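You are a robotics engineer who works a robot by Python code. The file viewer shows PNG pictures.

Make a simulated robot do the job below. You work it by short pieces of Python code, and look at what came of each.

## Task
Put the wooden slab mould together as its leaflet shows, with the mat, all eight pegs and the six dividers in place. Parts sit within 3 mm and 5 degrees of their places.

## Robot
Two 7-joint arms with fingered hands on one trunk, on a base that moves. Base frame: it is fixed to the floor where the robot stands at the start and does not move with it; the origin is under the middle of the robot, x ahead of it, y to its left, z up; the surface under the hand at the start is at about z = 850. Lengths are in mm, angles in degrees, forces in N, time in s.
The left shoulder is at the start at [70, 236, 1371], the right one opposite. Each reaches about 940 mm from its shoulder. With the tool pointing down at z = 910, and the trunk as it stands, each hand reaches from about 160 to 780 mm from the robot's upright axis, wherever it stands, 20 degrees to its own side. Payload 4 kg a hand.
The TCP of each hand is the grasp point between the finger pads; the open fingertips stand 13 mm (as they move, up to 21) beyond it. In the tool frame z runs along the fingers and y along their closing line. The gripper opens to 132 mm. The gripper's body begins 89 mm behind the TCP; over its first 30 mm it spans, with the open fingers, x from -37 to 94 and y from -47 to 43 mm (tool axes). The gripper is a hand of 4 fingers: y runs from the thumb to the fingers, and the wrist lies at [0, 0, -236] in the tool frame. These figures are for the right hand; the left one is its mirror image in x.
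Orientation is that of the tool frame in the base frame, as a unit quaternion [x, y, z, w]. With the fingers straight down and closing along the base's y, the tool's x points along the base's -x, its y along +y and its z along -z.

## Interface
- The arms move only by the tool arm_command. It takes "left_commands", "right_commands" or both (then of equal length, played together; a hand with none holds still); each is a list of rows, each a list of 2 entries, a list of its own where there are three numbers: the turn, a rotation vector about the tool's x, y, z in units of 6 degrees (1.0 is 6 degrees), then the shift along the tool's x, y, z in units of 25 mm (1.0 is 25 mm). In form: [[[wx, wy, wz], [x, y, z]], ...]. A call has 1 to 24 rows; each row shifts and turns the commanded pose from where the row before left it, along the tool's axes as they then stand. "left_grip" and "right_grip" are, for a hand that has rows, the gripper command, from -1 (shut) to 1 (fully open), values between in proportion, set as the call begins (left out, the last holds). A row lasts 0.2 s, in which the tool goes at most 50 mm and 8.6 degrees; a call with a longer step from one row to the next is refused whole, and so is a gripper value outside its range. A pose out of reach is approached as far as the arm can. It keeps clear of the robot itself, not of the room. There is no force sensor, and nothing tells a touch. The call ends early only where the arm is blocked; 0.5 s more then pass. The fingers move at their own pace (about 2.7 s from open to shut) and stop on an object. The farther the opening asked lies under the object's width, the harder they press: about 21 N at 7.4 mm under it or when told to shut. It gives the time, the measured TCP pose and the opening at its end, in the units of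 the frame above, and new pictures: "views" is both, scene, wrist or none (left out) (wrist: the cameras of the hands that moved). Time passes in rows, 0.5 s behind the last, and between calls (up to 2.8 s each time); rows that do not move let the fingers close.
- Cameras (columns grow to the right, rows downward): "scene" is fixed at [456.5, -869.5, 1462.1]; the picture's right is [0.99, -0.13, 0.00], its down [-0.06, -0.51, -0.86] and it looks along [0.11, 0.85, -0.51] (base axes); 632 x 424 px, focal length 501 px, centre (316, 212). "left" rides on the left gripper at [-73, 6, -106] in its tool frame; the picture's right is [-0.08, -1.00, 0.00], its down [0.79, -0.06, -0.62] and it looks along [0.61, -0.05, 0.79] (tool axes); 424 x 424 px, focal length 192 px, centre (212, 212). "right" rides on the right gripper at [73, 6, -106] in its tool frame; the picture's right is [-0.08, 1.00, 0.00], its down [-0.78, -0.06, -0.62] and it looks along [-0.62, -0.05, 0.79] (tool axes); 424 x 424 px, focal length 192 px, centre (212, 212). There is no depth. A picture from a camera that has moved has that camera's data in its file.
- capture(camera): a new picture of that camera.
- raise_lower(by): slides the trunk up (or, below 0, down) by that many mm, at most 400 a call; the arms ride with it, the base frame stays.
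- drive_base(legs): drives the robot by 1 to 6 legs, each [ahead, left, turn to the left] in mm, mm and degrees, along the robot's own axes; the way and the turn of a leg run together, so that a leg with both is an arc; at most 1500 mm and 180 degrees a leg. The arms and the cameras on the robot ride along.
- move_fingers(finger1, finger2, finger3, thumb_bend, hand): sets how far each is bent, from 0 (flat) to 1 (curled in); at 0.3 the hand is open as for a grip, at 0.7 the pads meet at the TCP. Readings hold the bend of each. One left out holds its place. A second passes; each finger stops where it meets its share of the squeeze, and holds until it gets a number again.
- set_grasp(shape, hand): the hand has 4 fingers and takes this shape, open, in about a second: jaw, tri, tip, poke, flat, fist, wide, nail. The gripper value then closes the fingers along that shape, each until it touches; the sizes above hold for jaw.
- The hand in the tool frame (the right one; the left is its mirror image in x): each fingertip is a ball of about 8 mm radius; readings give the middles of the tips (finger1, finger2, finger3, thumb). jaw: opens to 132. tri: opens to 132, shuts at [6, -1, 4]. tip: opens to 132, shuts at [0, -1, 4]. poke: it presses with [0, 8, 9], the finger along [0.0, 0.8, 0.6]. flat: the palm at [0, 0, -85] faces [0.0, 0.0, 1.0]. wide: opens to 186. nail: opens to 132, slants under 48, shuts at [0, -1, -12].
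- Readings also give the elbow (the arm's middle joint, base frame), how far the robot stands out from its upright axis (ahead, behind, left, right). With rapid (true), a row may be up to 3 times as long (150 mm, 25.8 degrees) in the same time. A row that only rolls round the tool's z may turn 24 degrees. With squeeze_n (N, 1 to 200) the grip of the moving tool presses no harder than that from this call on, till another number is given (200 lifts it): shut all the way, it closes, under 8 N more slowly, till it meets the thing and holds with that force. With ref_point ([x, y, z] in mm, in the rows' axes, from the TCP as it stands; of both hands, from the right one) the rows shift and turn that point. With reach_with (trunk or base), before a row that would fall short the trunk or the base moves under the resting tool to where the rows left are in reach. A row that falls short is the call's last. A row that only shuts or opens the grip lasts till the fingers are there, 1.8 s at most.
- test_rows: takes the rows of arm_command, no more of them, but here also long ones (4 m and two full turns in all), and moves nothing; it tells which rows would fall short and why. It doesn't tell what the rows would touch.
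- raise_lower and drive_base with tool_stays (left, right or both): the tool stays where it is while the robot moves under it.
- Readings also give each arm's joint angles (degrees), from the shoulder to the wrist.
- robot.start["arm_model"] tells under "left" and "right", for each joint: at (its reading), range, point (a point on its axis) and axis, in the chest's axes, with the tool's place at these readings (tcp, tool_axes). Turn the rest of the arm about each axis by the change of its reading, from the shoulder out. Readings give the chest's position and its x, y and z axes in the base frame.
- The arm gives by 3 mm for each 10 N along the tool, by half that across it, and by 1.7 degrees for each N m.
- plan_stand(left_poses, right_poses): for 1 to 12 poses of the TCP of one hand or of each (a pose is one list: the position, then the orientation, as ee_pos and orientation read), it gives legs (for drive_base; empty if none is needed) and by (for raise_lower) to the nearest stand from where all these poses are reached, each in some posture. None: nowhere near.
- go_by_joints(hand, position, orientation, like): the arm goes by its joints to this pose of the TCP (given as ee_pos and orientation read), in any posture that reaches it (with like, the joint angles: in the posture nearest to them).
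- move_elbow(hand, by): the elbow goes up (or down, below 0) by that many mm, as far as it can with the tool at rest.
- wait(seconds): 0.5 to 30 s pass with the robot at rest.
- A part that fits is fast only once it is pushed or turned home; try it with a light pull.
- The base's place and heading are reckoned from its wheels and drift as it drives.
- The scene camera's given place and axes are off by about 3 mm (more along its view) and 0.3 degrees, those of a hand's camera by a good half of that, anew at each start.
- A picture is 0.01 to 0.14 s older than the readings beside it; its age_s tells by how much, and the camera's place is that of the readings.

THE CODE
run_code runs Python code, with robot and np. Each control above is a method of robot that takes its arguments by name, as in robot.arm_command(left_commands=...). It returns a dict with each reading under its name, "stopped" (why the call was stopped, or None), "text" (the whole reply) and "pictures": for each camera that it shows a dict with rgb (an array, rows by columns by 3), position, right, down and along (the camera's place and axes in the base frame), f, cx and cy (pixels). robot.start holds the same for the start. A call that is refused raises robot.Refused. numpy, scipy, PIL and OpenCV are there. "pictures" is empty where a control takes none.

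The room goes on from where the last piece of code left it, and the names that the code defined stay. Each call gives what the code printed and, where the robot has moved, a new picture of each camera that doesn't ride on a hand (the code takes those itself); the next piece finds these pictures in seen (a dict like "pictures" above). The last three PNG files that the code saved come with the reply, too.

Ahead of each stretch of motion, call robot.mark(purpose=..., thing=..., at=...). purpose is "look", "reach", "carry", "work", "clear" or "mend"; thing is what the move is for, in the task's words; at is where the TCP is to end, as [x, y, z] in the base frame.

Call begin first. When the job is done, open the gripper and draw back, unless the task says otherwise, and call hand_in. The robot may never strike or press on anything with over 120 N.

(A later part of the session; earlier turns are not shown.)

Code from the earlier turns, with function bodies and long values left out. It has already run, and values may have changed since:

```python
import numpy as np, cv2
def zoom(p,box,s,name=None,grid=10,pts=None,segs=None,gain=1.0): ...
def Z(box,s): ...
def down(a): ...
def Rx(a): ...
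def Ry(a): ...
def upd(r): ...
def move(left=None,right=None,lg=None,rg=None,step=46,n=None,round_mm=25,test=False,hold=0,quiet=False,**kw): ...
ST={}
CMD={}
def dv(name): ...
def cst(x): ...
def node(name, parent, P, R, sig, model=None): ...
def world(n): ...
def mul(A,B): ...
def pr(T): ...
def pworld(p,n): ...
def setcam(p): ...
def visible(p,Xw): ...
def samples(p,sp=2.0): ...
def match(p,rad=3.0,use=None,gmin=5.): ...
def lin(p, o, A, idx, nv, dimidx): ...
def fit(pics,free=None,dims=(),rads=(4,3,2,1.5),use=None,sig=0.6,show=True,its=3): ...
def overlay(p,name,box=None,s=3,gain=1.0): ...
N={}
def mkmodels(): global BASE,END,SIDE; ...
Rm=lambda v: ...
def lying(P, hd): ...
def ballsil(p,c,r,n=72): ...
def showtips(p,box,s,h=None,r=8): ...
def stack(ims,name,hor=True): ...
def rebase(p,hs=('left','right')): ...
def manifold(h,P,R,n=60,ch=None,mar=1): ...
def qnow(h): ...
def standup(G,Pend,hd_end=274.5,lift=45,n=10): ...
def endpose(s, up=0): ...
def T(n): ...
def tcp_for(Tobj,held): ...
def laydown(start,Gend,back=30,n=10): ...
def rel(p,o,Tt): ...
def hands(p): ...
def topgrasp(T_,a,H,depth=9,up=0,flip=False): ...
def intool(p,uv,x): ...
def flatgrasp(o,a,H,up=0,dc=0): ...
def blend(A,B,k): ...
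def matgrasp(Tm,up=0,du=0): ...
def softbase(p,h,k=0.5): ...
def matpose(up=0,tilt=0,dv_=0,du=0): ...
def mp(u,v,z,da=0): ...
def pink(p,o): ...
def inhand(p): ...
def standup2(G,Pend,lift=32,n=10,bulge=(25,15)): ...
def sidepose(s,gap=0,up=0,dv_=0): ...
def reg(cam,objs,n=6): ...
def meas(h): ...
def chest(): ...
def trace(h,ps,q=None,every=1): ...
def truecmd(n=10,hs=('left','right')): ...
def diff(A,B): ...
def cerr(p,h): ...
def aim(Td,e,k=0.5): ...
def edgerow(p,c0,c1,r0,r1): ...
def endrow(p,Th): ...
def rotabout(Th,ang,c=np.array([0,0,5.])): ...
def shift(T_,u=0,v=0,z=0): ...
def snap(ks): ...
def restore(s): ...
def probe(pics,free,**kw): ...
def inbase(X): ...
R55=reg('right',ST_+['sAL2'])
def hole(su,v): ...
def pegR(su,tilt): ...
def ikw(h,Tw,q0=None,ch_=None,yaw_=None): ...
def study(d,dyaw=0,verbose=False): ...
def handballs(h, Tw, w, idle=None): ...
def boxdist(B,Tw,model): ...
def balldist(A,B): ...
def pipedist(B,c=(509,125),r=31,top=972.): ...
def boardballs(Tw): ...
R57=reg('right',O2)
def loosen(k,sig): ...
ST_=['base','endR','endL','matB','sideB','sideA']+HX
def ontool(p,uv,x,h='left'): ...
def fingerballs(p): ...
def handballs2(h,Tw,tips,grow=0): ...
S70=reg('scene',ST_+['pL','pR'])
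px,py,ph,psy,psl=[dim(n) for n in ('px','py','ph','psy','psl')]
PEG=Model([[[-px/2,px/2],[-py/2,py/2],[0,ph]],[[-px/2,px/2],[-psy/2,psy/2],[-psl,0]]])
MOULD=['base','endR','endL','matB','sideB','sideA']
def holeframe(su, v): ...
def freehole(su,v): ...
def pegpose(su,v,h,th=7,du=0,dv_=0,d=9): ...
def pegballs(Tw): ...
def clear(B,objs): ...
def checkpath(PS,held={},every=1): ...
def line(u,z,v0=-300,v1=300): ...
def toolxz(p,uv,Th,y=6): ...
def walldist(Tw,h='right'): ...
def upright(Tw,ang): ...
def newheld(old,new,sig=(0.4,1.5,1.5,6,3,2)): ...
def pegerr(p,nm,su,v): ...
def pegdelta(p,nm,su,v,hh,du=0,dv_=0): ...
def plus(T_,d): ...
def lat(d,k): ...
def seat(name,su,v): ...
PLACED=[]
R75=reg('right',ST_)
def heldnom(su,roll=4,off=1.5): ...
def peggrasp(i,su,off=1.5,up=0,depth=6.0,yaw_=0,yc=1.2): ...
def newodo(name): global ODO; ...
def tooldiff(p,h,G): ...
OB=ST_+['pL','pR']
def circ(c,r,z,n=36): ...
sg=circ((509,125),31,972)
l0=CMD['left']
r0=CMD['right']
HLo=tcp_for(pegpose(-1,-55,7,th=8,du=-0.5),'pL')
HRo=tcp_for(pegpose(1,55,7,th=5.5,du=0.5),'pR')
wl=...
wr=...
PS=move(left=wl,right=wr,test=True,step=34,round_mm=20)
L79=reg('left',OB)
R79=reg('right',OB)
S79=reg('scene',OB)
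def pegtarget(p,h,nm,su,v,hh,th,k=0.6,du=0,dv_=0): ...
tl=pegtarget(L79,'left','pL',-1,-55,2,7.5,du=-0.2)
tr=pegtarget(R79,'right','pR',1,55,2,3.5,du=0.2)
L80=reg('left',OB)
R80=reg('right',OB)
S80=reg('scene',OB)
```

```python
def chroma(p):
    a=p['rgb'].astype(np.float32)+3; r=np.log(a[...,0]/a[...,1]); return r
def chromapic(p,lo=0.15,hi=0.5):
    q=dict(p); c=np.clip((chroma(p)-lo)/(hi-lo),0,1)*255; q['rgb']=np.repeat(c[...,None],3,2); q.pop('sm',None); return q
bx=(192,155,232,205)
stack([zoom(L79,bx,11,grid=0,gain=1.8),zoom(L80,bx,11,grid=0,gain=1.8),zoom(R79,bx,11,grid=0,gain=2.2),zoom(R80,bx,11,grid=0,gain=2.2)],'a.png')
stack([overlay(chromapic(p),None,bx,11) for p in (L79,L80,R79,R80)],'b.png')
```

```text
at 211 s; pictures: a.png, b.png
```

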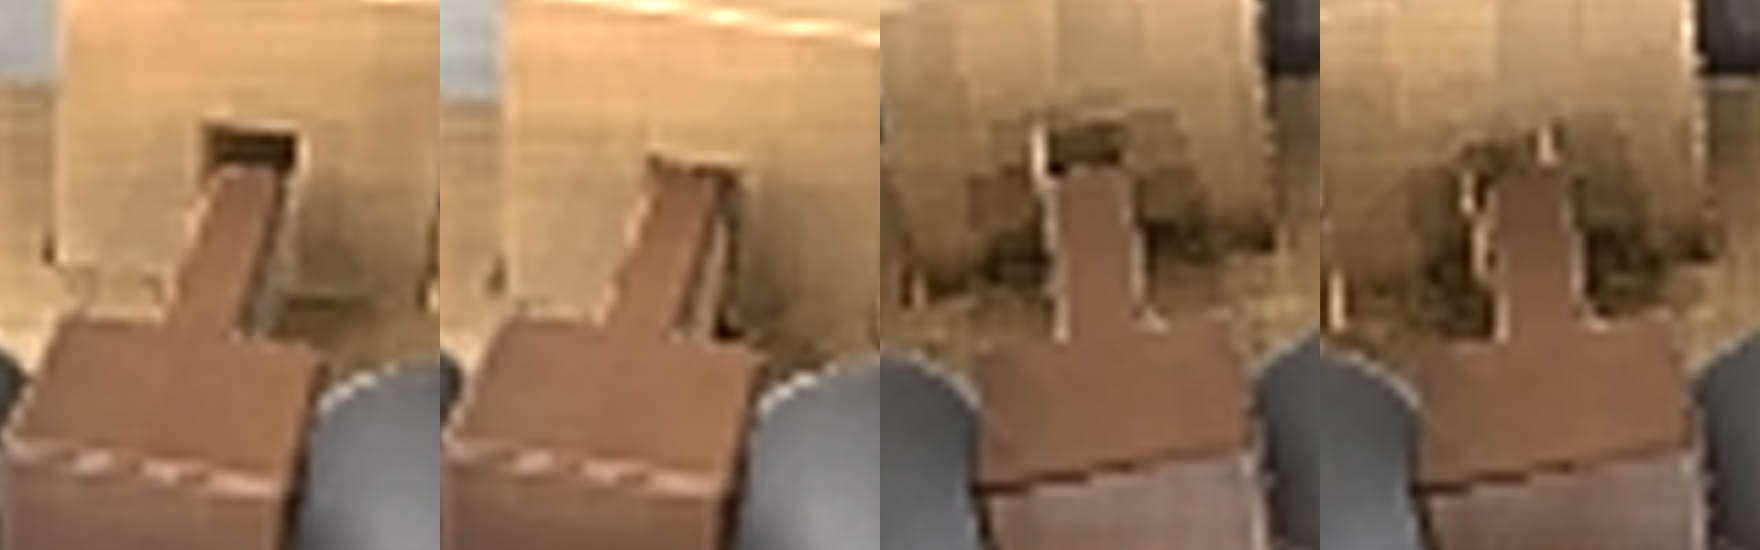

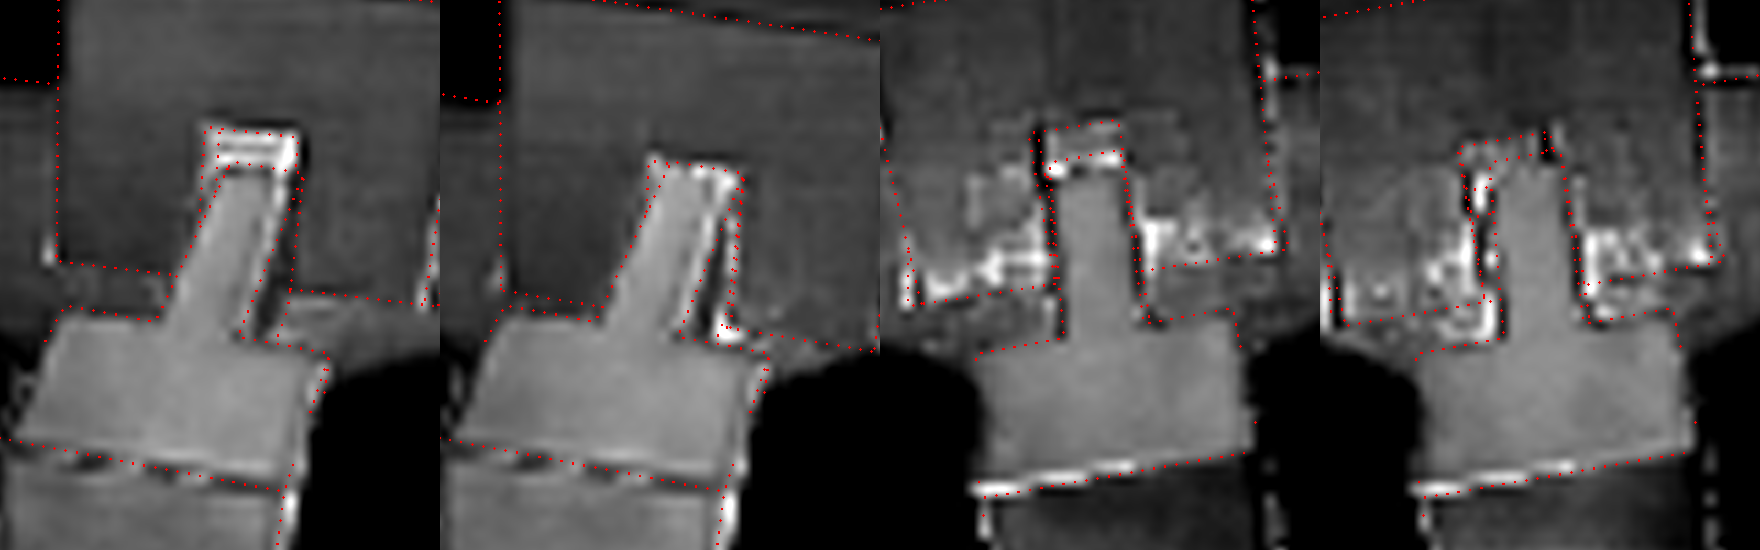

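```python
B_=world('base')[1]
dl=B_@[1.3,-0.6,-3.6]; dr=B_@[-0.1,1.3,-3.4]
robot.mark(purpose='work',thing='peg',at=plus(CMD['left'],[2,-0.6,-8])[0].tolist())
move(left=[plus(CMD['left'],dl*[0.9,1,0.25]),plus(CMD['left'],dl)],right=[plus(CMD['right'],dr*[1,1,0.2]),plus(CMD['right'],dr)],n=3,round_mm=0)
for h in ('left','right'): print(ST[h+'_bend'],ST[h+'_fingertips'])
L81=reg('left',OB); R81=reg('right',OB); S81=reg('scene',OB)
fit([L81,R81,S81],free=hands(L81),show=True,use=MOULD+PLACED)
pegerr(L81,'pL',-1,-55); pegerr(R81,'pR',1,55); print(cerr(L81,'left'),cerr(R81,'right'))
stack([zoom(L81,bx,11,grid=0,gain=1.8),overlay(L81,None,bx,11,gain=1.8),zoom(R81,bx,11,grid=0,gain=2.2),overlay(R81,None,bx,11,gain=2.2)],'a.png')
```

```text
left pos [606.17 145.74 910.6 ] err [-0.2   1.35 -0.17] rot [0.02 0.11 0.11] w 104.2 q [76, -10, -115, 83, -54, -17, 85]
right pos [808.07 267.77 914.6 ] err [ 0.96 -1.23  0.84] rot [-0.13  0.07 -0.24] w 106.2 q [79, -9, -133, 32, -65, 28, -123]
[0.0, 0.63, 1.0, 0.66] [[-23.0, 104.2, -14.3], [-0.2, 19.6, 4.6], [22.3, -22.3, -43.6], [0.4, -12.2, 0.6]]
[0.0, 0.65, 1.0, 0.67] [[22.4, 102.8, -13.6], [-0.2, 17.2, 5.1], [-23.1, -22.0, -43.8], [0.5, -14.4, 4.0]]
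pics [(180, 'l', 868, 0.22), (181, 'r', 765, 0.19), (182, 's', 430, 0.19)]
left@212.50    [604.76 145.88 911.44   3.98  -6.65 169.01] d [-1.52 -0.01  0.91 -0.03 -0.09 -0.14] sd [0.06 0.08 0.05 0.04 0.04 0.03]
right@212.50   [806.1  268.24 914.91   0.75   5.49 174.38] d [-1.1  -1.04  0.11 -0.05  0.05 -0.1 ] sd [0.06 0.08 0.06 0.05 0.03 0.04]
pL tip [-101.18    0.98   -1.12] axis meets top at u 101.31 v 0.96 free 94.22..107.51 -> centre 100.86 lean u -6.3 v -0.8 yaw -0.7
pR tip [100.57  -1.38  -0.7 ] axis meets top at u 100.60 v -1.35 free 93.81..107.51 -> centre 100.66 lean u 3.0 v 2.4 yaw 1.9
[-0.84  1.03  0.67 -0.03  0.1  -0.02] [-0.14 -1.39  1.15 -0.05  0.01 -0.37]
at 212 s; pictures: scene, a.png
```

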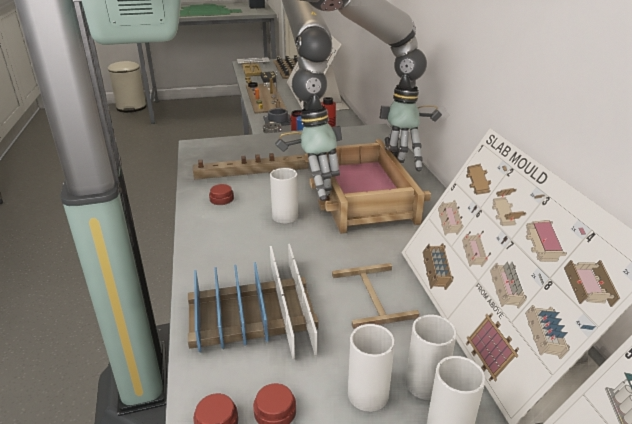

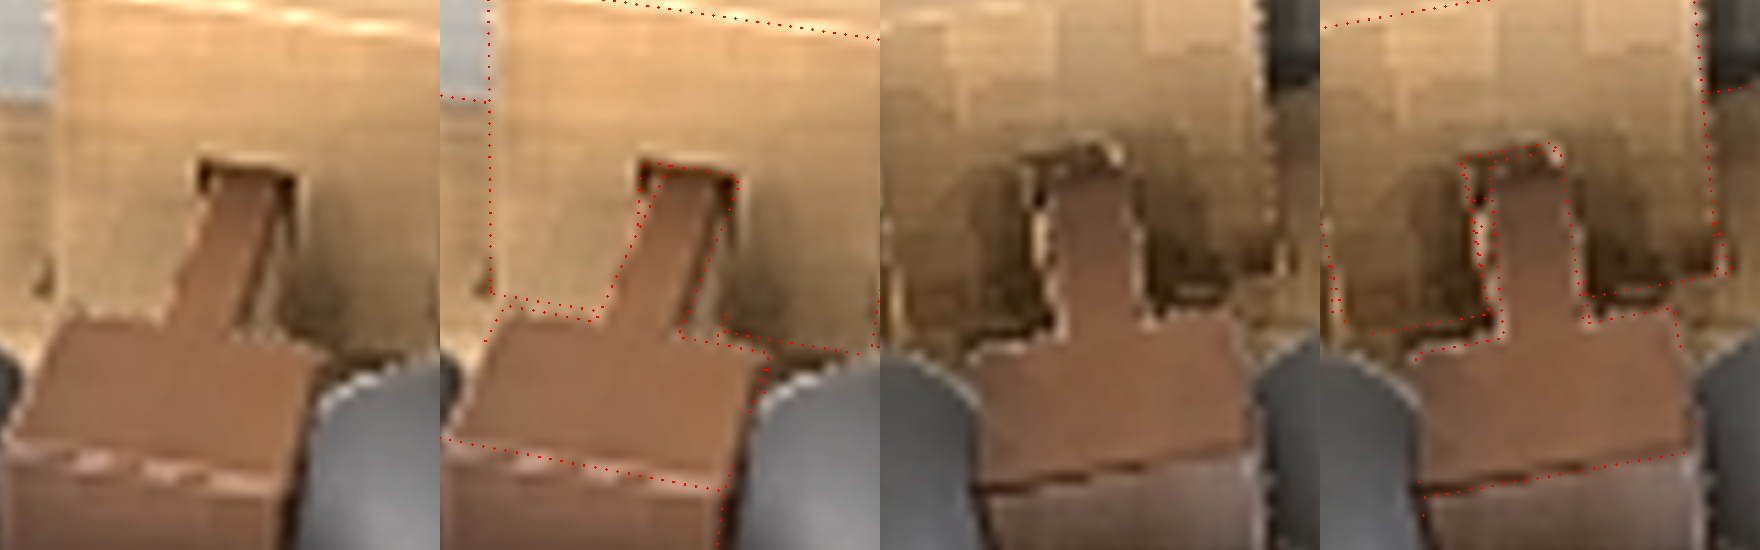

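```python
dl=B_@[0.1,-0.9,0]; dr=B_@[0,1.2,0]
move(left=[plus(CMD['left'],dl)],right=[plus(CMD['right'],dr)],n=2)
for h in ('left','right'): print(ST[h+'_bend'],ST[h+'_fingertips'])
L82=reg('left',OB); R82=reg('right',OB); S82=reg('scene',OB)
fit([L82,R82,S82],free=hands(L82),show=True,use=MOULD+PLACED)
pegerr(L82,'pL',-1,-55); pegerr(R82,'pR',1,55); print(cerr(L82,'left'),cerr(R82,'right'))
stack([zoom(L82,bx,11,grid=0,gain=1.8),overlay(L82,None,bx,11,gain=1.8),zoom(R82,bx,11,grid=0,gain=2.2),overlay(R82,None,bx,11,gain=2.2)],'a.png')
```

```text
left pos [607.57 143.84 910.5 ] err [ 1.03  0.34 -0.27] rot [0.02 0.11 0.11] w 104.1 q [76, -10, -115, 83, -54, -17, 85]
right pos [806.28 269.67 914.  ] err [-0.75 -0.53  0.24] rot [-0.13  0.07 -0.24] w 106.2 q [79, -9, -133, 32, -65, 28, -123]
[0.0, 0.63, 1.0, 0.66] [[-23.0, 104.2, -14.3], [-0.2, 19.6, 4.6], [22.3, -22.3, -43.6], [0.4, -12.2, 0.6]]
[0.0, 0.65, 1.0, 0.67] [[22.4, 102.8, -13.6], [-0.2, 17.2, 5.1], [-23.1, -22.0, -43.8], [0.5, -14.4, 4.0]]
pics [(183, 'l', 866, 0.22), (184, 'r', 759, 0.2), (185, 's', 433, 0.2)]
left@213.50    [604.74 145.08 910.64   3.97  -6.65 169.02] d [-1.87 -0.19  0.12 -0.01 -0.04 -0.11] sd [0.06 0.08 0.05 0.04 0.04 0.03]
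right@213.50   [805.32 269.51 914.21   0.78   5.51 174.39] d [ 0.04 -0.52 -0.04 -0.    0.01 -0.06] sd [0.06 0.08 0.06 0.05 0.03 0.04]
pL tip [-101.26    0.19   -1.92] axis meets top at u 101.47 v 0.16 free 94.22..107.51 -> centre 100.86 lean u -6.3 v -0.8 yaw -0.7
pR tip [99.88 -0.06 -1.4 ] axis meets top at u 99.96 v 0.00 free 93.81..107.51 -> centre 100.66 lean u 3.0 v 2.4 yaw 2.0
[-1.02  1.12 -0.13 -0.01  0.1  -0.03] [-0.83 -1.32  0.44 -0.04  0.03 -0.34]
at 213 s; pictures: scene, a.png
```

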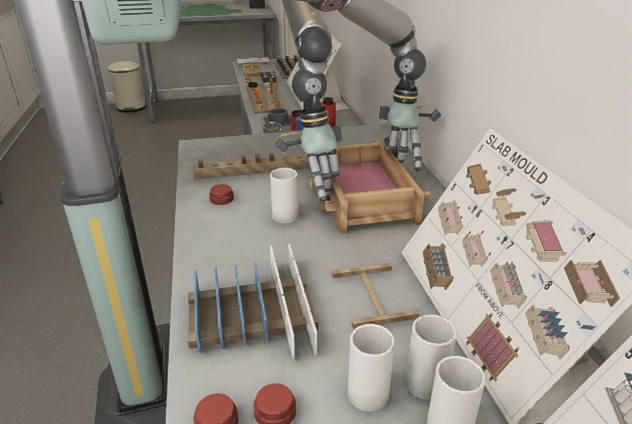

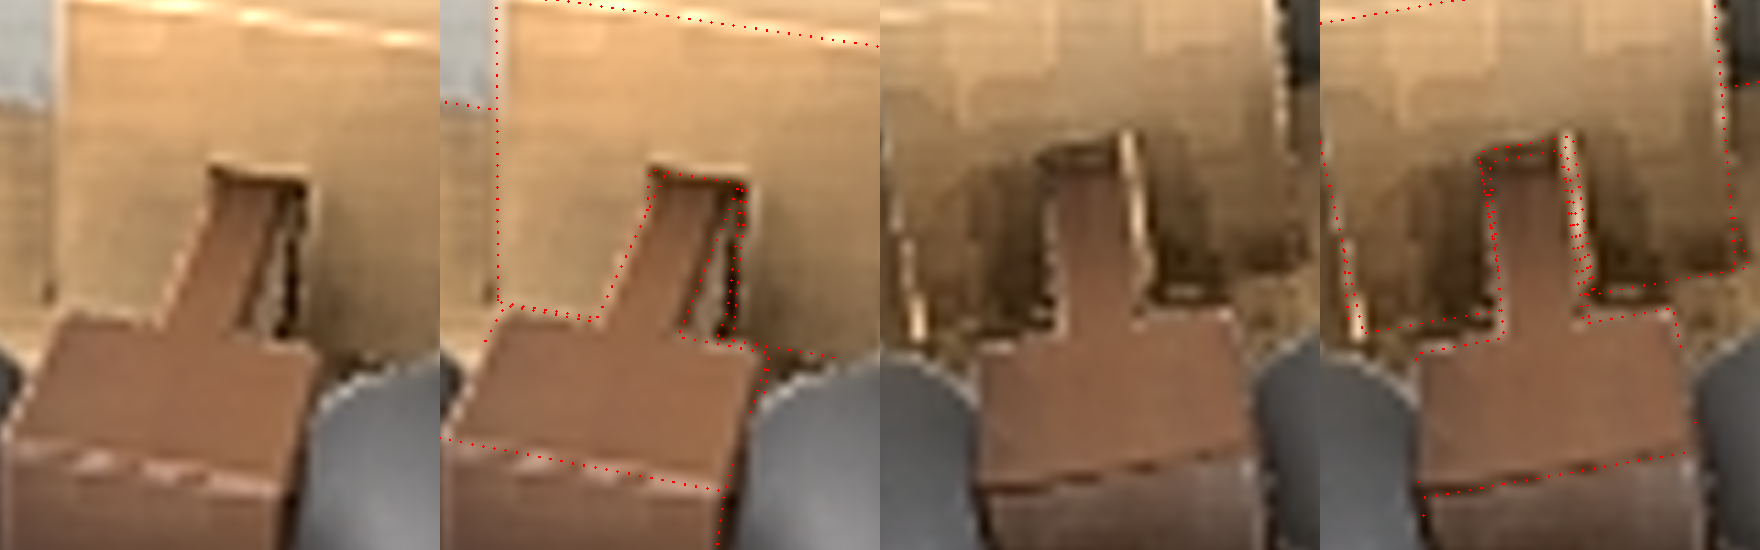

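```python
dl=B_@[0.6,0,-4.8]; dr=B_@[0.2,-0.2,-6.2]
move(left=[plus(CMD['left'],dl)],right=[plus(CMD['right'],dr)],n=3)
for h in ('left','right'): print(ST[h+'_bend'],ST[h+'_fingertips'])
L83=reg('left',OB); R83=reg('right',OB); S83=reg('scene',OB)
fit([L83,R83,S83],free=hands(L83),show=True,use=MOULD+PLACED)
pegerr(L83,'pL',-1,-55); pegerr(R83,'pR',1,55); print(cerr(L83,'left'),cerr(R83,'right'))
stack([zoom(L83,bx,11,grid=0,gain=1.8),overlay(L83,None,bx,11,gain=1.8),zoom(R83,bx,11,grid=0,gain=2.2),overlay(R83,None,bx,11,gain=2.2)],'a.png')
```

```text
left pos [606.37 143.64 906.8 ] err [-0.76  0.1   0.83] rot [0.02 0.11 0.11] w 108.9 q [76, -10, -115, 82, -54, -17, 84]
right pos [807.68 269.87 908.7 ] err [ 0.44 -0.15  1.14] rot [-0.13  0.07 -0.24] w 106.2 q [78, -11, -135, 28, -64, 31, -123]
[0.0, 0.64, 1.0, 0.67] [[-23.0, 104.2, -14.3], [0.2, 16.8, 6.6], [22.3, -22.3, -43.6], [0.0, -15.9, 5.4]]
[0.0, 0.65, 1.0, 0.67] [[22.4, 102.8, -13.6], [-0.2, 17.2, 5.1], [-23.1, -22.0, -43.8], [0.5, -14.4, 4.0]]
pics [(186, 'l', 845, 0.24), (187, 'r', 707, 0.2), (188, 's', 430, 0.19)]
left@214.50    [604.95 144.68 907.09   3.96  -6.64 169.08] d [-1.02 -0.45  0.27  0.02 -0.05 -0.13] sd [0.05 0.08 0.05 0.04 0.04 0.03]
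right@214.50   [806.43 269.87 908.1    0.76   5.53 174.39] d [-0.06 -0.88 -0.44 -0.03  0.06 -0.13] sd [0.06 0.08 0.06 0.05 0.04 0.04]
pL tip [-101.09   -0.19   -5.47] axis meets top at u 101.69 v -0.27 free 94.22..107.51 -> centre 100.86 lean u -6.3 v -0.8 yaw -0.7
pR tip [101.     0.22  -7.51] axis meets top at u 101.40 v 0.54 free 93.81..107.51 -> centre 100.66 lean u 3.0 v 2.4 yaw 1.9
[-1.41  0.68  1.12  0.05  0.11 -0.02] [ 0.07 -0.77  0.54 -0.04  0.05 -0.36]
at 214 s; pictures: scene, a.png
```

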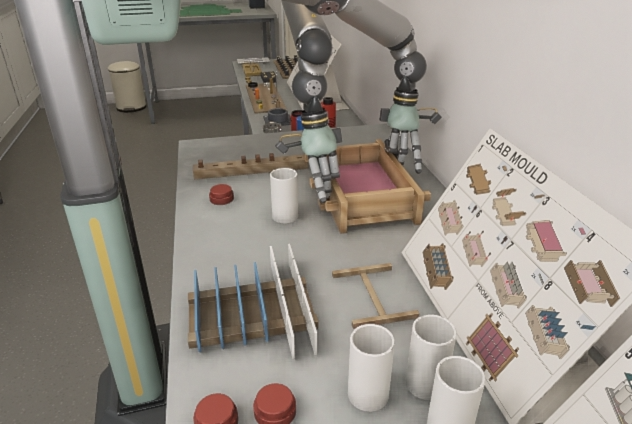

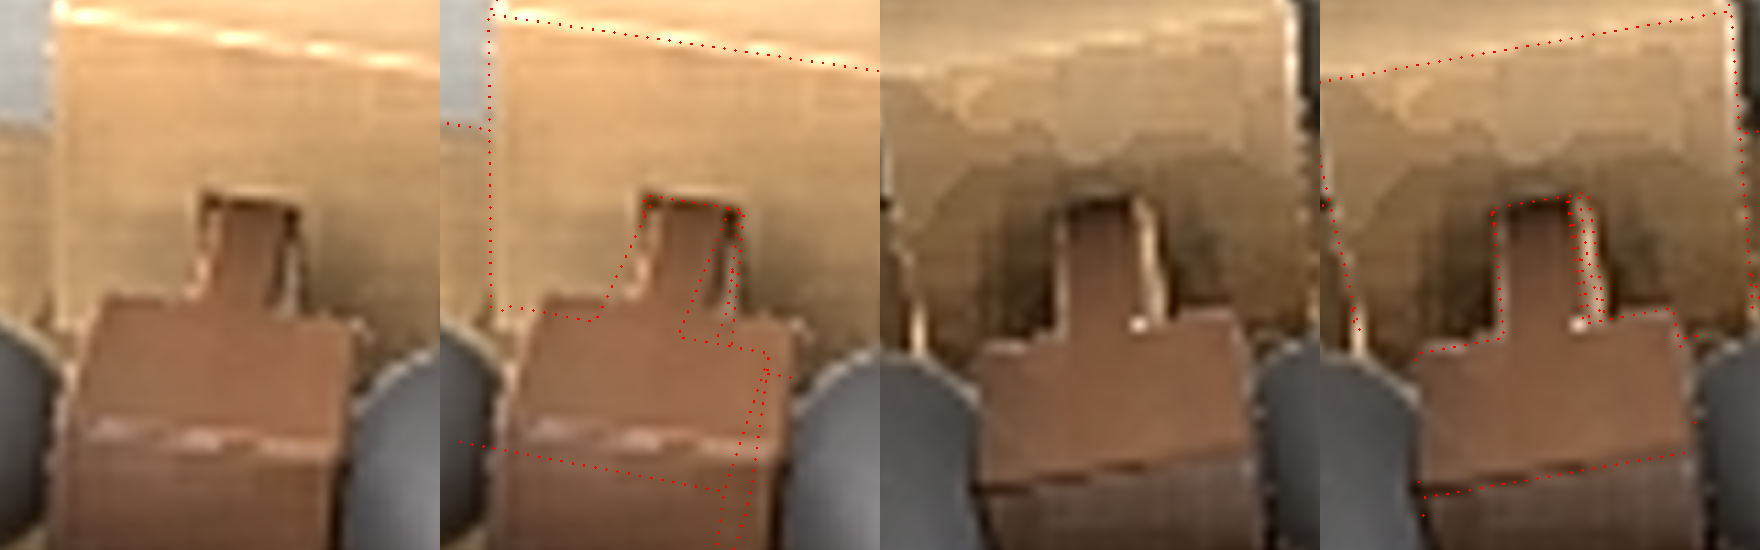

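```python
robot.mark(purpose='clear',thing='peg',at=plus(CMD['left'],[-8,0,60])[0].tolist())
upd(robot.move_fingers(hand='left',finger2=0.59,thumb_bend=0.61)); upd(robot.move_fingers(hand='right',finger2=0.59,thumb_bend=0.61))
for h in ('left','right'): print(ST[h+'_bend'],ST[h+'_fingertips'])
seat('qNRb',-1,-55); seat('qFLb',1,55)
L84=reg('left',ST_); R84=reg('right',ST_); S84=reg('scene',ST_)
fit([L84,R84,S84],free=hands(L84)+PLACED+['sideA','sideB'],show=True)
stack([overlay(L84,None,(180,135,245,215),12,gain=1.3),overlay(R84,None,(180,135,245,215),12,gain=1.5)],'a.png')
```

```text
[0.0, 0.6, 1.0, 0.61] [[-23.0, 104.2, -14.3], [0.7, 23.6, 7.3], [22.3, -22.3, -43.6], [-0.2, -25.7, 3.5]]
[0.0, 0.59, 1.0, 0.61] [[22.4, 102.8, -13.6], [0.1, 27.1, 4.6], [-23.1, -22.0, -43.8], [-0.7, -24.1, 3.5]]
pics [(189, 'l', 903, 0.22), (190, 'r', 741, 0.2), (191, 's', 601, 0.19)]
left@216.50    [604.93 144.66 906.98   3.98  -6.64 169.08] d [-1.12 -0.37  0.23  0.03 -0.03 -0.13] sd [0.07 0.09 0.06 0.05 0.04 0.03]
right@216.50   [806.24 270.07 908.06   0.79   5.51 174.4 ] d [-0.13 -0.79 -0.52 -0.03  0.05 -0.1 ] sd [0.07 0.09 0.09 0.06 0.05 0.04]
qNLb           [-100.91   55.44   26.81   -2.12    0.74    0.23] d [-0.22  0.47  0.37  0.24  0.74 -2.13] sd [0.33 0.35 0.41 0.93 1.05 1.09]
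qFRb           [100.09 -55.39  26.72  -1.58  -1.22   1.67] d [-0.45 -0.42  0.28  1.65 -1.24 -1.57] sd [0.35 0.42 0.45 0.98 1.16 1.06]
qNRb           [-101.16  -54.88   26.32   -0.03    2.89    0.26] d [-0.29  0.08 -0.12  0.26  2.89 -0.04] sd [0.45 0.27 0.53 1.24 1.04 1.41]
qFLb           [100.44  54.69  26.64  -0.17  -0.1    0.48] d [-0.22 -0.28  0.19  0.48 -0.1  -0.17] sd [0.67 0.36 0.65 1.46 1.96 2.2 ]
sideA          [-86.82   0.84  -0.08 -90.14   0.12   0.38] d [-0.11  0.41 -0.05  0.06  0.    0.03] sd [0.12 0.14 0.08 0.06 0.1  0.06]
sideB          [ 86.52  -0.16  -0.16 -90.07  -0.04   0.02] d [-0.11 -0.23 -0.08 -0.03  0.62 -0.08] sd [0.12 0.17 0.08 0.06 0.11 0.06]
at 217 s; pictures: scene, a.png
```

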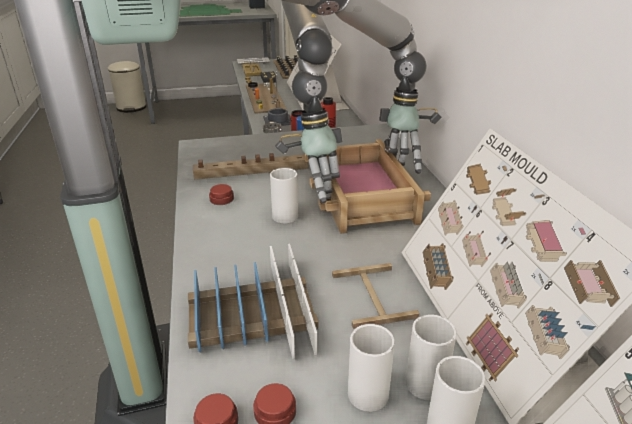

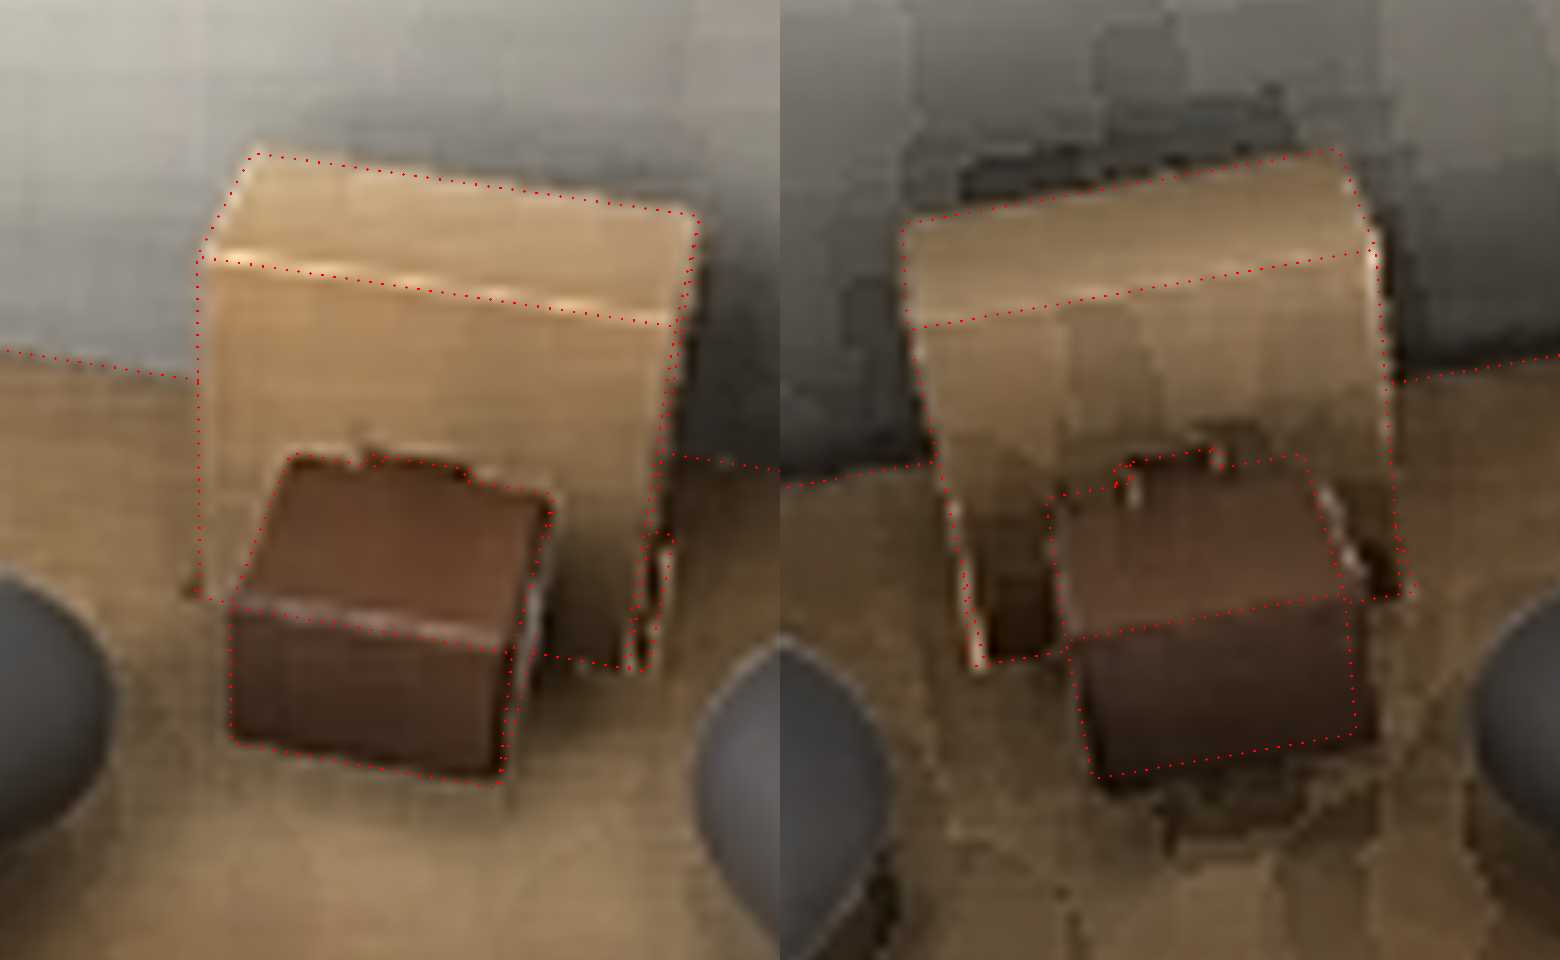

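```python
loosen('qFLb',[1.5,1,3,4,4,5]); N['qFLb']['P']+= [-0.5,-0.5,1.5]
fit([R84,S84],free=['qFLb'],use=['qFLb'],rads=(2,1.5,1.5))
bx2=(195,160,240,210)
stack([zoom(R84,bx2,14,grid=0,gain=2.3),overlay(R84,None,bx2,14,gain=2.3),overlay(chromapic(R84),None,bx2,14)],'a.png')
```

```text
pics [(190, 'r', 39, 0.39), (191, 's', 0, None)]
qFLb           [100.72  54.6   29.43   1.16   3.76   1.  ] d [ 0.28 -0.08  2.8   0.49  3.87  1.31] sd [1.11 0.5  1.41 2.   2.58 2.49]
at 217 s; pictures: a.png
```

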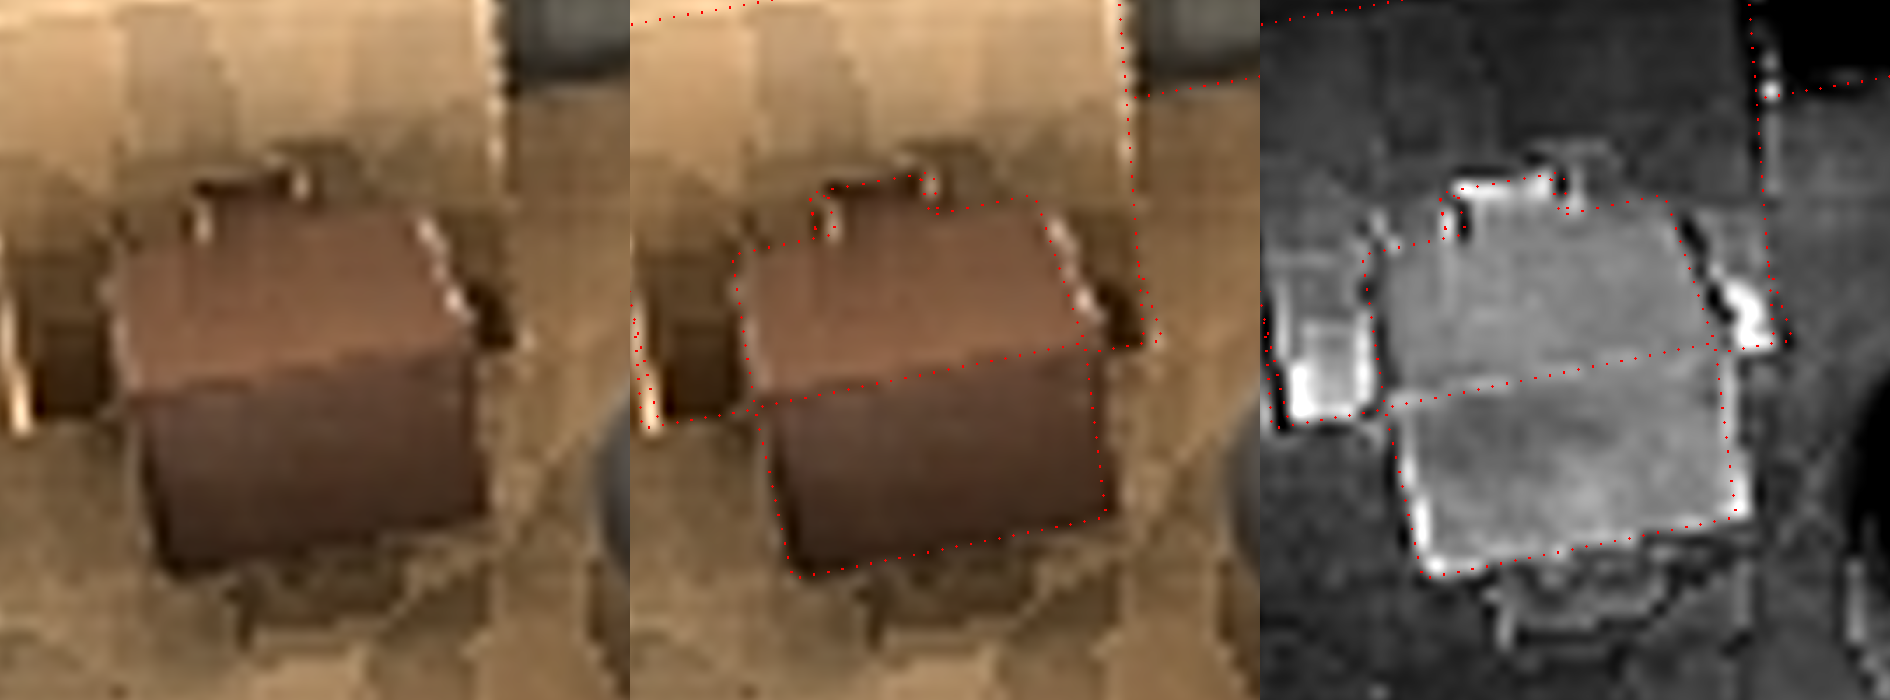

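```python
R85=reg('right',ST_,n=10); S85=reg('scene',ST_,n=10)
for p in (R85,): fit([p],free=[p['alias']['right']],use=MOULD,show=False)
stack([zoom(R84,bx2,12,grid=0,gain=2.3),zoom(R85,bx2,12,grid=0,gain=2.3),zoom(R75,bx2,12,grid=0,gain=2.3)],'a.png')
print(np.abs(R84['rgb']-R85['rgb'])[160:210,195:240].mean())
```

```text
1.5077382
at 217 s; pictures: a.png
```

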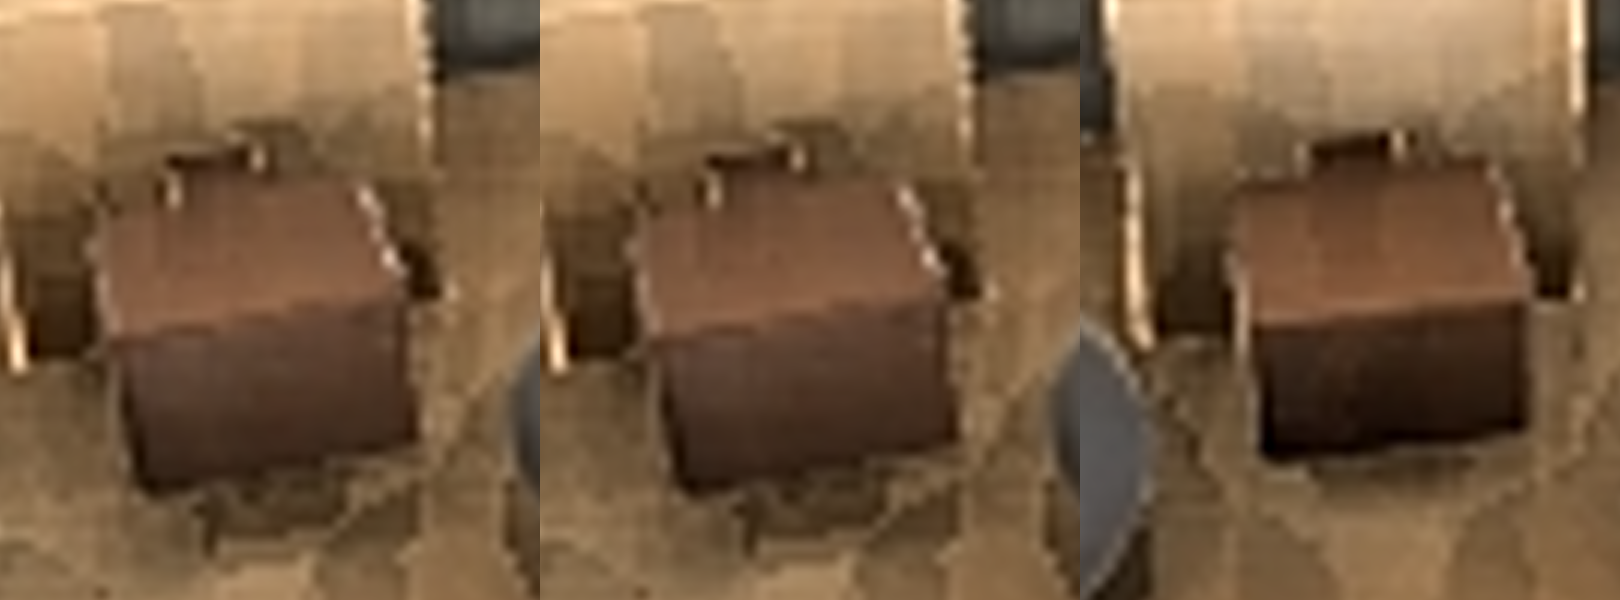

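```python
zz=Z(bx2,14)
node('qFLb','base',[102.5,54.6,33],Ry(9),[2,1,4,5,8,6],PEG)
R85['pts']=[('qFLb',(px/2,py/2,ph),zz(128,405)),('qFLb',(px/2,-py/2,ph),zz(472,338)),('qFLb',(-px/2,py/2,ph),zz(160,582)),('qFLb',(-px/2,-py/2,ph),zz(490,514)),('qFLb',(px/2,py/2,cst(0)),zz(110,255)),('qFLb',(px/2,-py/2,cst(0)),zz(420,200))]
fit([R85],free=['qFLb'],rads=(0,),its=6); R85['pts']=[]
fit([R85,S85],free=['qFLb'],use=['qFLb'],rads=(1.5,1.5))
P_,R_=T('qFLb'); print('tip inner corner',P_+R_@[-dv('px')/2,0,-dv('psl')],'top centre',P_+R_@[0,0,dv('ph')])
Th=pworld(R85,'right'); print('tcp',inbase(Th[0]),[inbase(Th[0]+Th[1]@np.array(t_)) for t_ in ST['right_fingertips']])
stack([overlay(R85,None,bx2,14,gain=2.3),overlay(S85,None,(385,140,420,185),15,gain=1.5)],'a.png')
```

```text
pics [(192, 'r', 12, 0.13)]
qFLb           [102.53  54.2   32.73   0.58   6.34   0.74] d [ 0.03 -0.4  -0.27  0.75 -2.66  0.49] sd [1.06 0.34 1.52 1.33 1.75 1.47]
pics [(192, 'r', 44, 0.23), (193, 's', 0, None)]
qFLb           [103.66  54.24  34.38   0.75   7.44   0.59] d [ 1.16 -0.36  1.38  0.6  -1.56  0.66] sd [1.23 0.45 1.35 1.7  2.64 2.17]
tip inner corner [94.96 54.38 11.06] top centre [105.74  54.1   50.29]
tcp [104.99  59.95  57.7 ] [array([123.21, -42.36,  79.01]), array([103.19,  32.59,  55.77]), array([ 87.64,  87.26, 101.17]), array([105.21,  83.63,  51.96])]
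at 217 s; pictures: a.png
```

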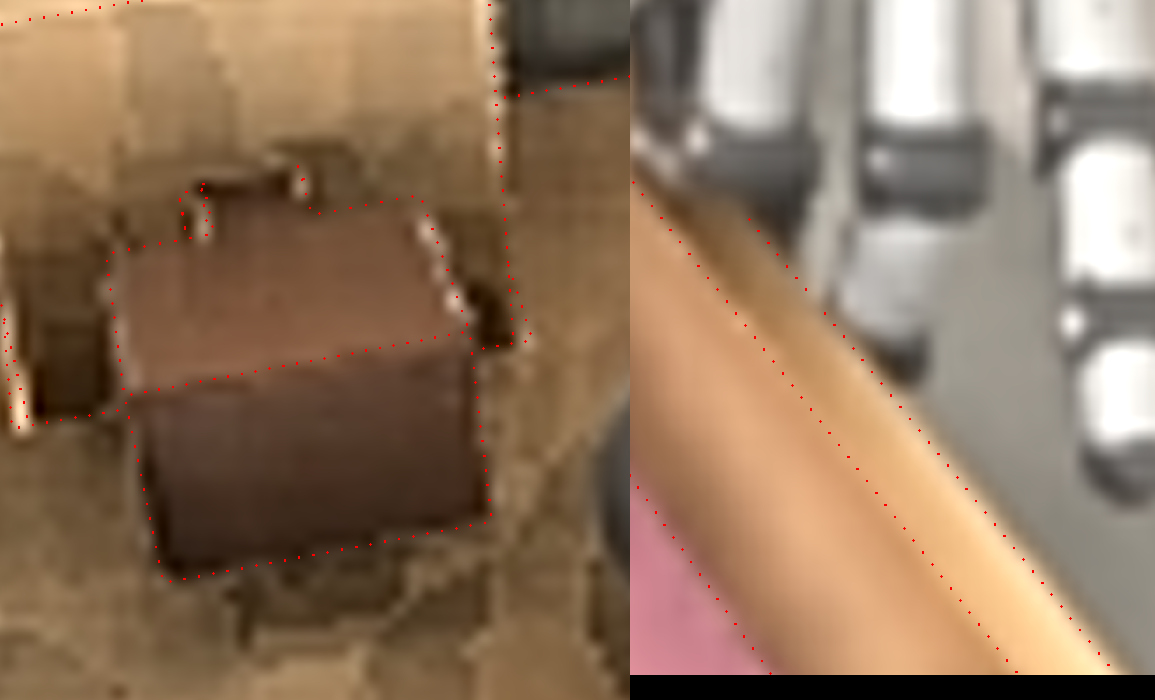

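```python
def pinchpose(c,th,lean=2,yc=1.4,zc=4.55):
    P,B=world('base'); R=B@Ry(th)@Rx(-lean)@down(-90)
    return P+B@np.array(c,float)-R@[0,yc,zc],R
tipsC=[[22.4,102.8,-13.6],[0,17.2,5.1],[-23.1,-22,-43.8],[0,-14.4,4]]
def f3clear(Tw,h='right'):
    m=-1 if h=='right' else 1
    X=np.array([inbase(Tw[0]+Tw[1]@[m*x,-3.5,-23.5]) for x in np.linspace(14.5,31.5,18)]); ok=(abs(X[:,0])<94.5)&(abs(X[:,0])>78.5)
    return X[ok,2].min()-79.4 if ok.any() else 99
A1=pinchpose((106.5,54.1,50.9),6)
A2=pinchpose((104.3,54.6,52.4),0.5)
for A in (pworld(R85,'right'),A1,A2):
    B=handballs2('right',A,tipsC); print(inbase(A[0]),[clear(B[i*18:i*18+18],MOULD) for i in range(4)],round(f3clear(A),1),round(walldist(A),1))
print(diff(A1,pworld(R85,'right')), [inbase(A1[0]+A1[1]@np.array(t_)) for t_ in tipsC])
```

```text
[104.99  59.95  57.7 ] ['sideB 21.6', 'sideB 1.8', 'sideB 2.0', 'sideB 2.4'] 2.6 9.9
[106.97  55.66  55.37] ['sideB 29.4', 'sideB 4.8', 'sideB 0.1', 'sideB 3.5'] 0.8 7.1
[104.34  56.16  56.9 ] ['sideB 24.9', 'sideB 1.6', 'sideB -0.4', 'sideB 0.2'] 1.0 20.7
[ 2.3  -4.14 -2.33  3.56  0.65  3.21] [array([131.04, -46.6 ,  70.12]), array([106.5 ,  38.29,  50.9 ]), array([ 88.49,  79.17, 100.56]), array([106.5 ,  69.91,  50.9 ])]
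at 217 s; pictures: none, as the robot has not moved
```

```python
e=cerr(R85,'right'); print(e)
robot.mark(purpose='mend',thing='peg',at=A1[0].tolist())
move(right=[aim(A1,e,0.7)],n=3)
R86=reg('right',ST_)
fit([R86],free=[R86['alias']['right']],use=MOULD,show=True)
loosen('qFLb',[1,0.6,1.5,2,3,3]); fit([R85,R86],free=['qFLb'],use=['qFLb'],rads=(2,1.5))
Th=pworld(R86,'right'); print(diff(Th,A1),f3clear(Th),[inbase(Th[0]+Th[1]@np.array(t_)) for t_ in tipsC])
P_,R_=T('qFLb'); print('tip inner corner',P_+R_@[-dv('px')/2,0,-dv('psl')],'top centre',P_+R_@[0,0,dv('ph')])
overlay(R86,'a.png',(170,140,260,230),9,gain=2.0)
```

```text
[-0.11 -0.59  0.5  -0.03  0.03 -0.34]
right pos [809.17 264.87 905.7 ] err [-0.33 -0.84  0.32] rot [ 0.02  0.06 -0.23] w 116.3 q [79, -6, -131, 34, -61, 28, -126]
pics [(194, 'r', 616, 0.21)]
right@217.70   [807.58 265.49 905.95   4.24   6.02 177.89] d [-0.52 -0.34 -0.55 -0.13  0.07 -0.13] sd [0.06 0.08 0.06 0.05 0.05 0.04]
pics [(192, 'r', 44, 0.27), (194, 'r', 37, 0.4)]
qFLb           [104.01  54.29  34.64   1.04   7.4    0.42] d [ 0.35  0.05  0.26 -0.17 -0.05  0.31] sd [0.69 0.29 0.82 1.11 1.65 1.48]
[-0.98 -0.43  0.22 -0.11  0.01 -0.11] 0.9378505781118207 [array([129.84, -46.98,  70.52]), array([105.46,  37.92,  51.15]), array([ 87.55,  78.94, 100.74]), array([105.52,  69.54,  51.09])]
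tip inner corner [95.33 54.3  11.32] top centre [106.08  54.21  50.55]
at 218 s; pictures: scene, a.png
```

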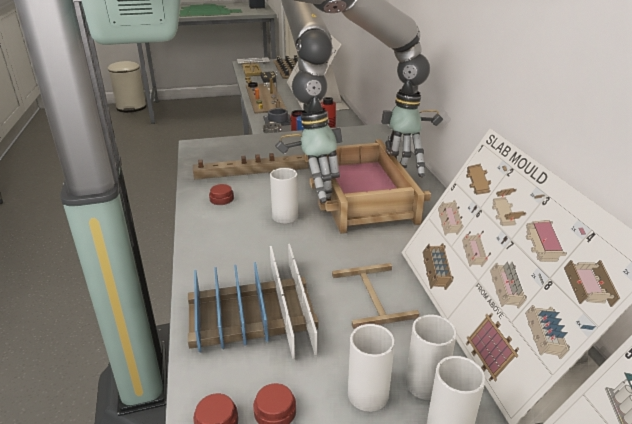

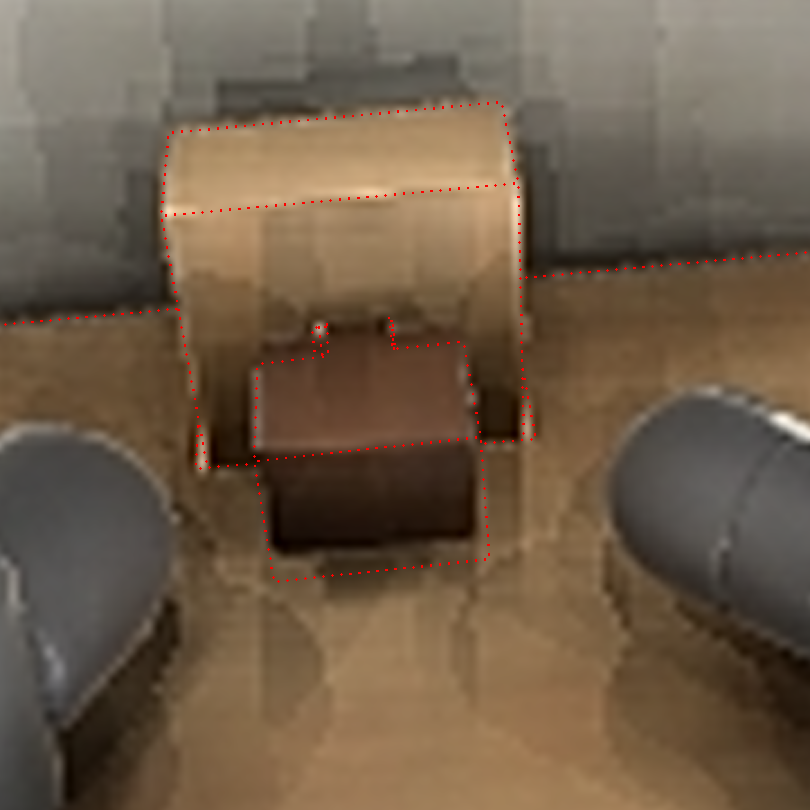

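```python
node('qFLb','base',[100.6,54.6,26.5],np.eye(3),[1.5,0.8,2.5,3,4,5],PEG)
fit([R86],free=['qFLb'],use=['qFLb'],rads=(2,1.5,1.5))
bx3=(188,165,235,212)
stack([zoom(R86,bx3,13,grid=0,gain=2.3),overlay(R86,None,bx3,13,gain=2.3)],'a.png')
```

```text
pics [(194, 'r', 44, 0.23)]
qFLb           [101.22  54.55  26.44  -0.84  -1.56   0.29] d [ 0.62 -0.05 -0.06  0.27 -1.56 -0.83] sd [1.   0.46 1.17 1.87 1.68 2.03]
at 218 s; pictures: a.png
```

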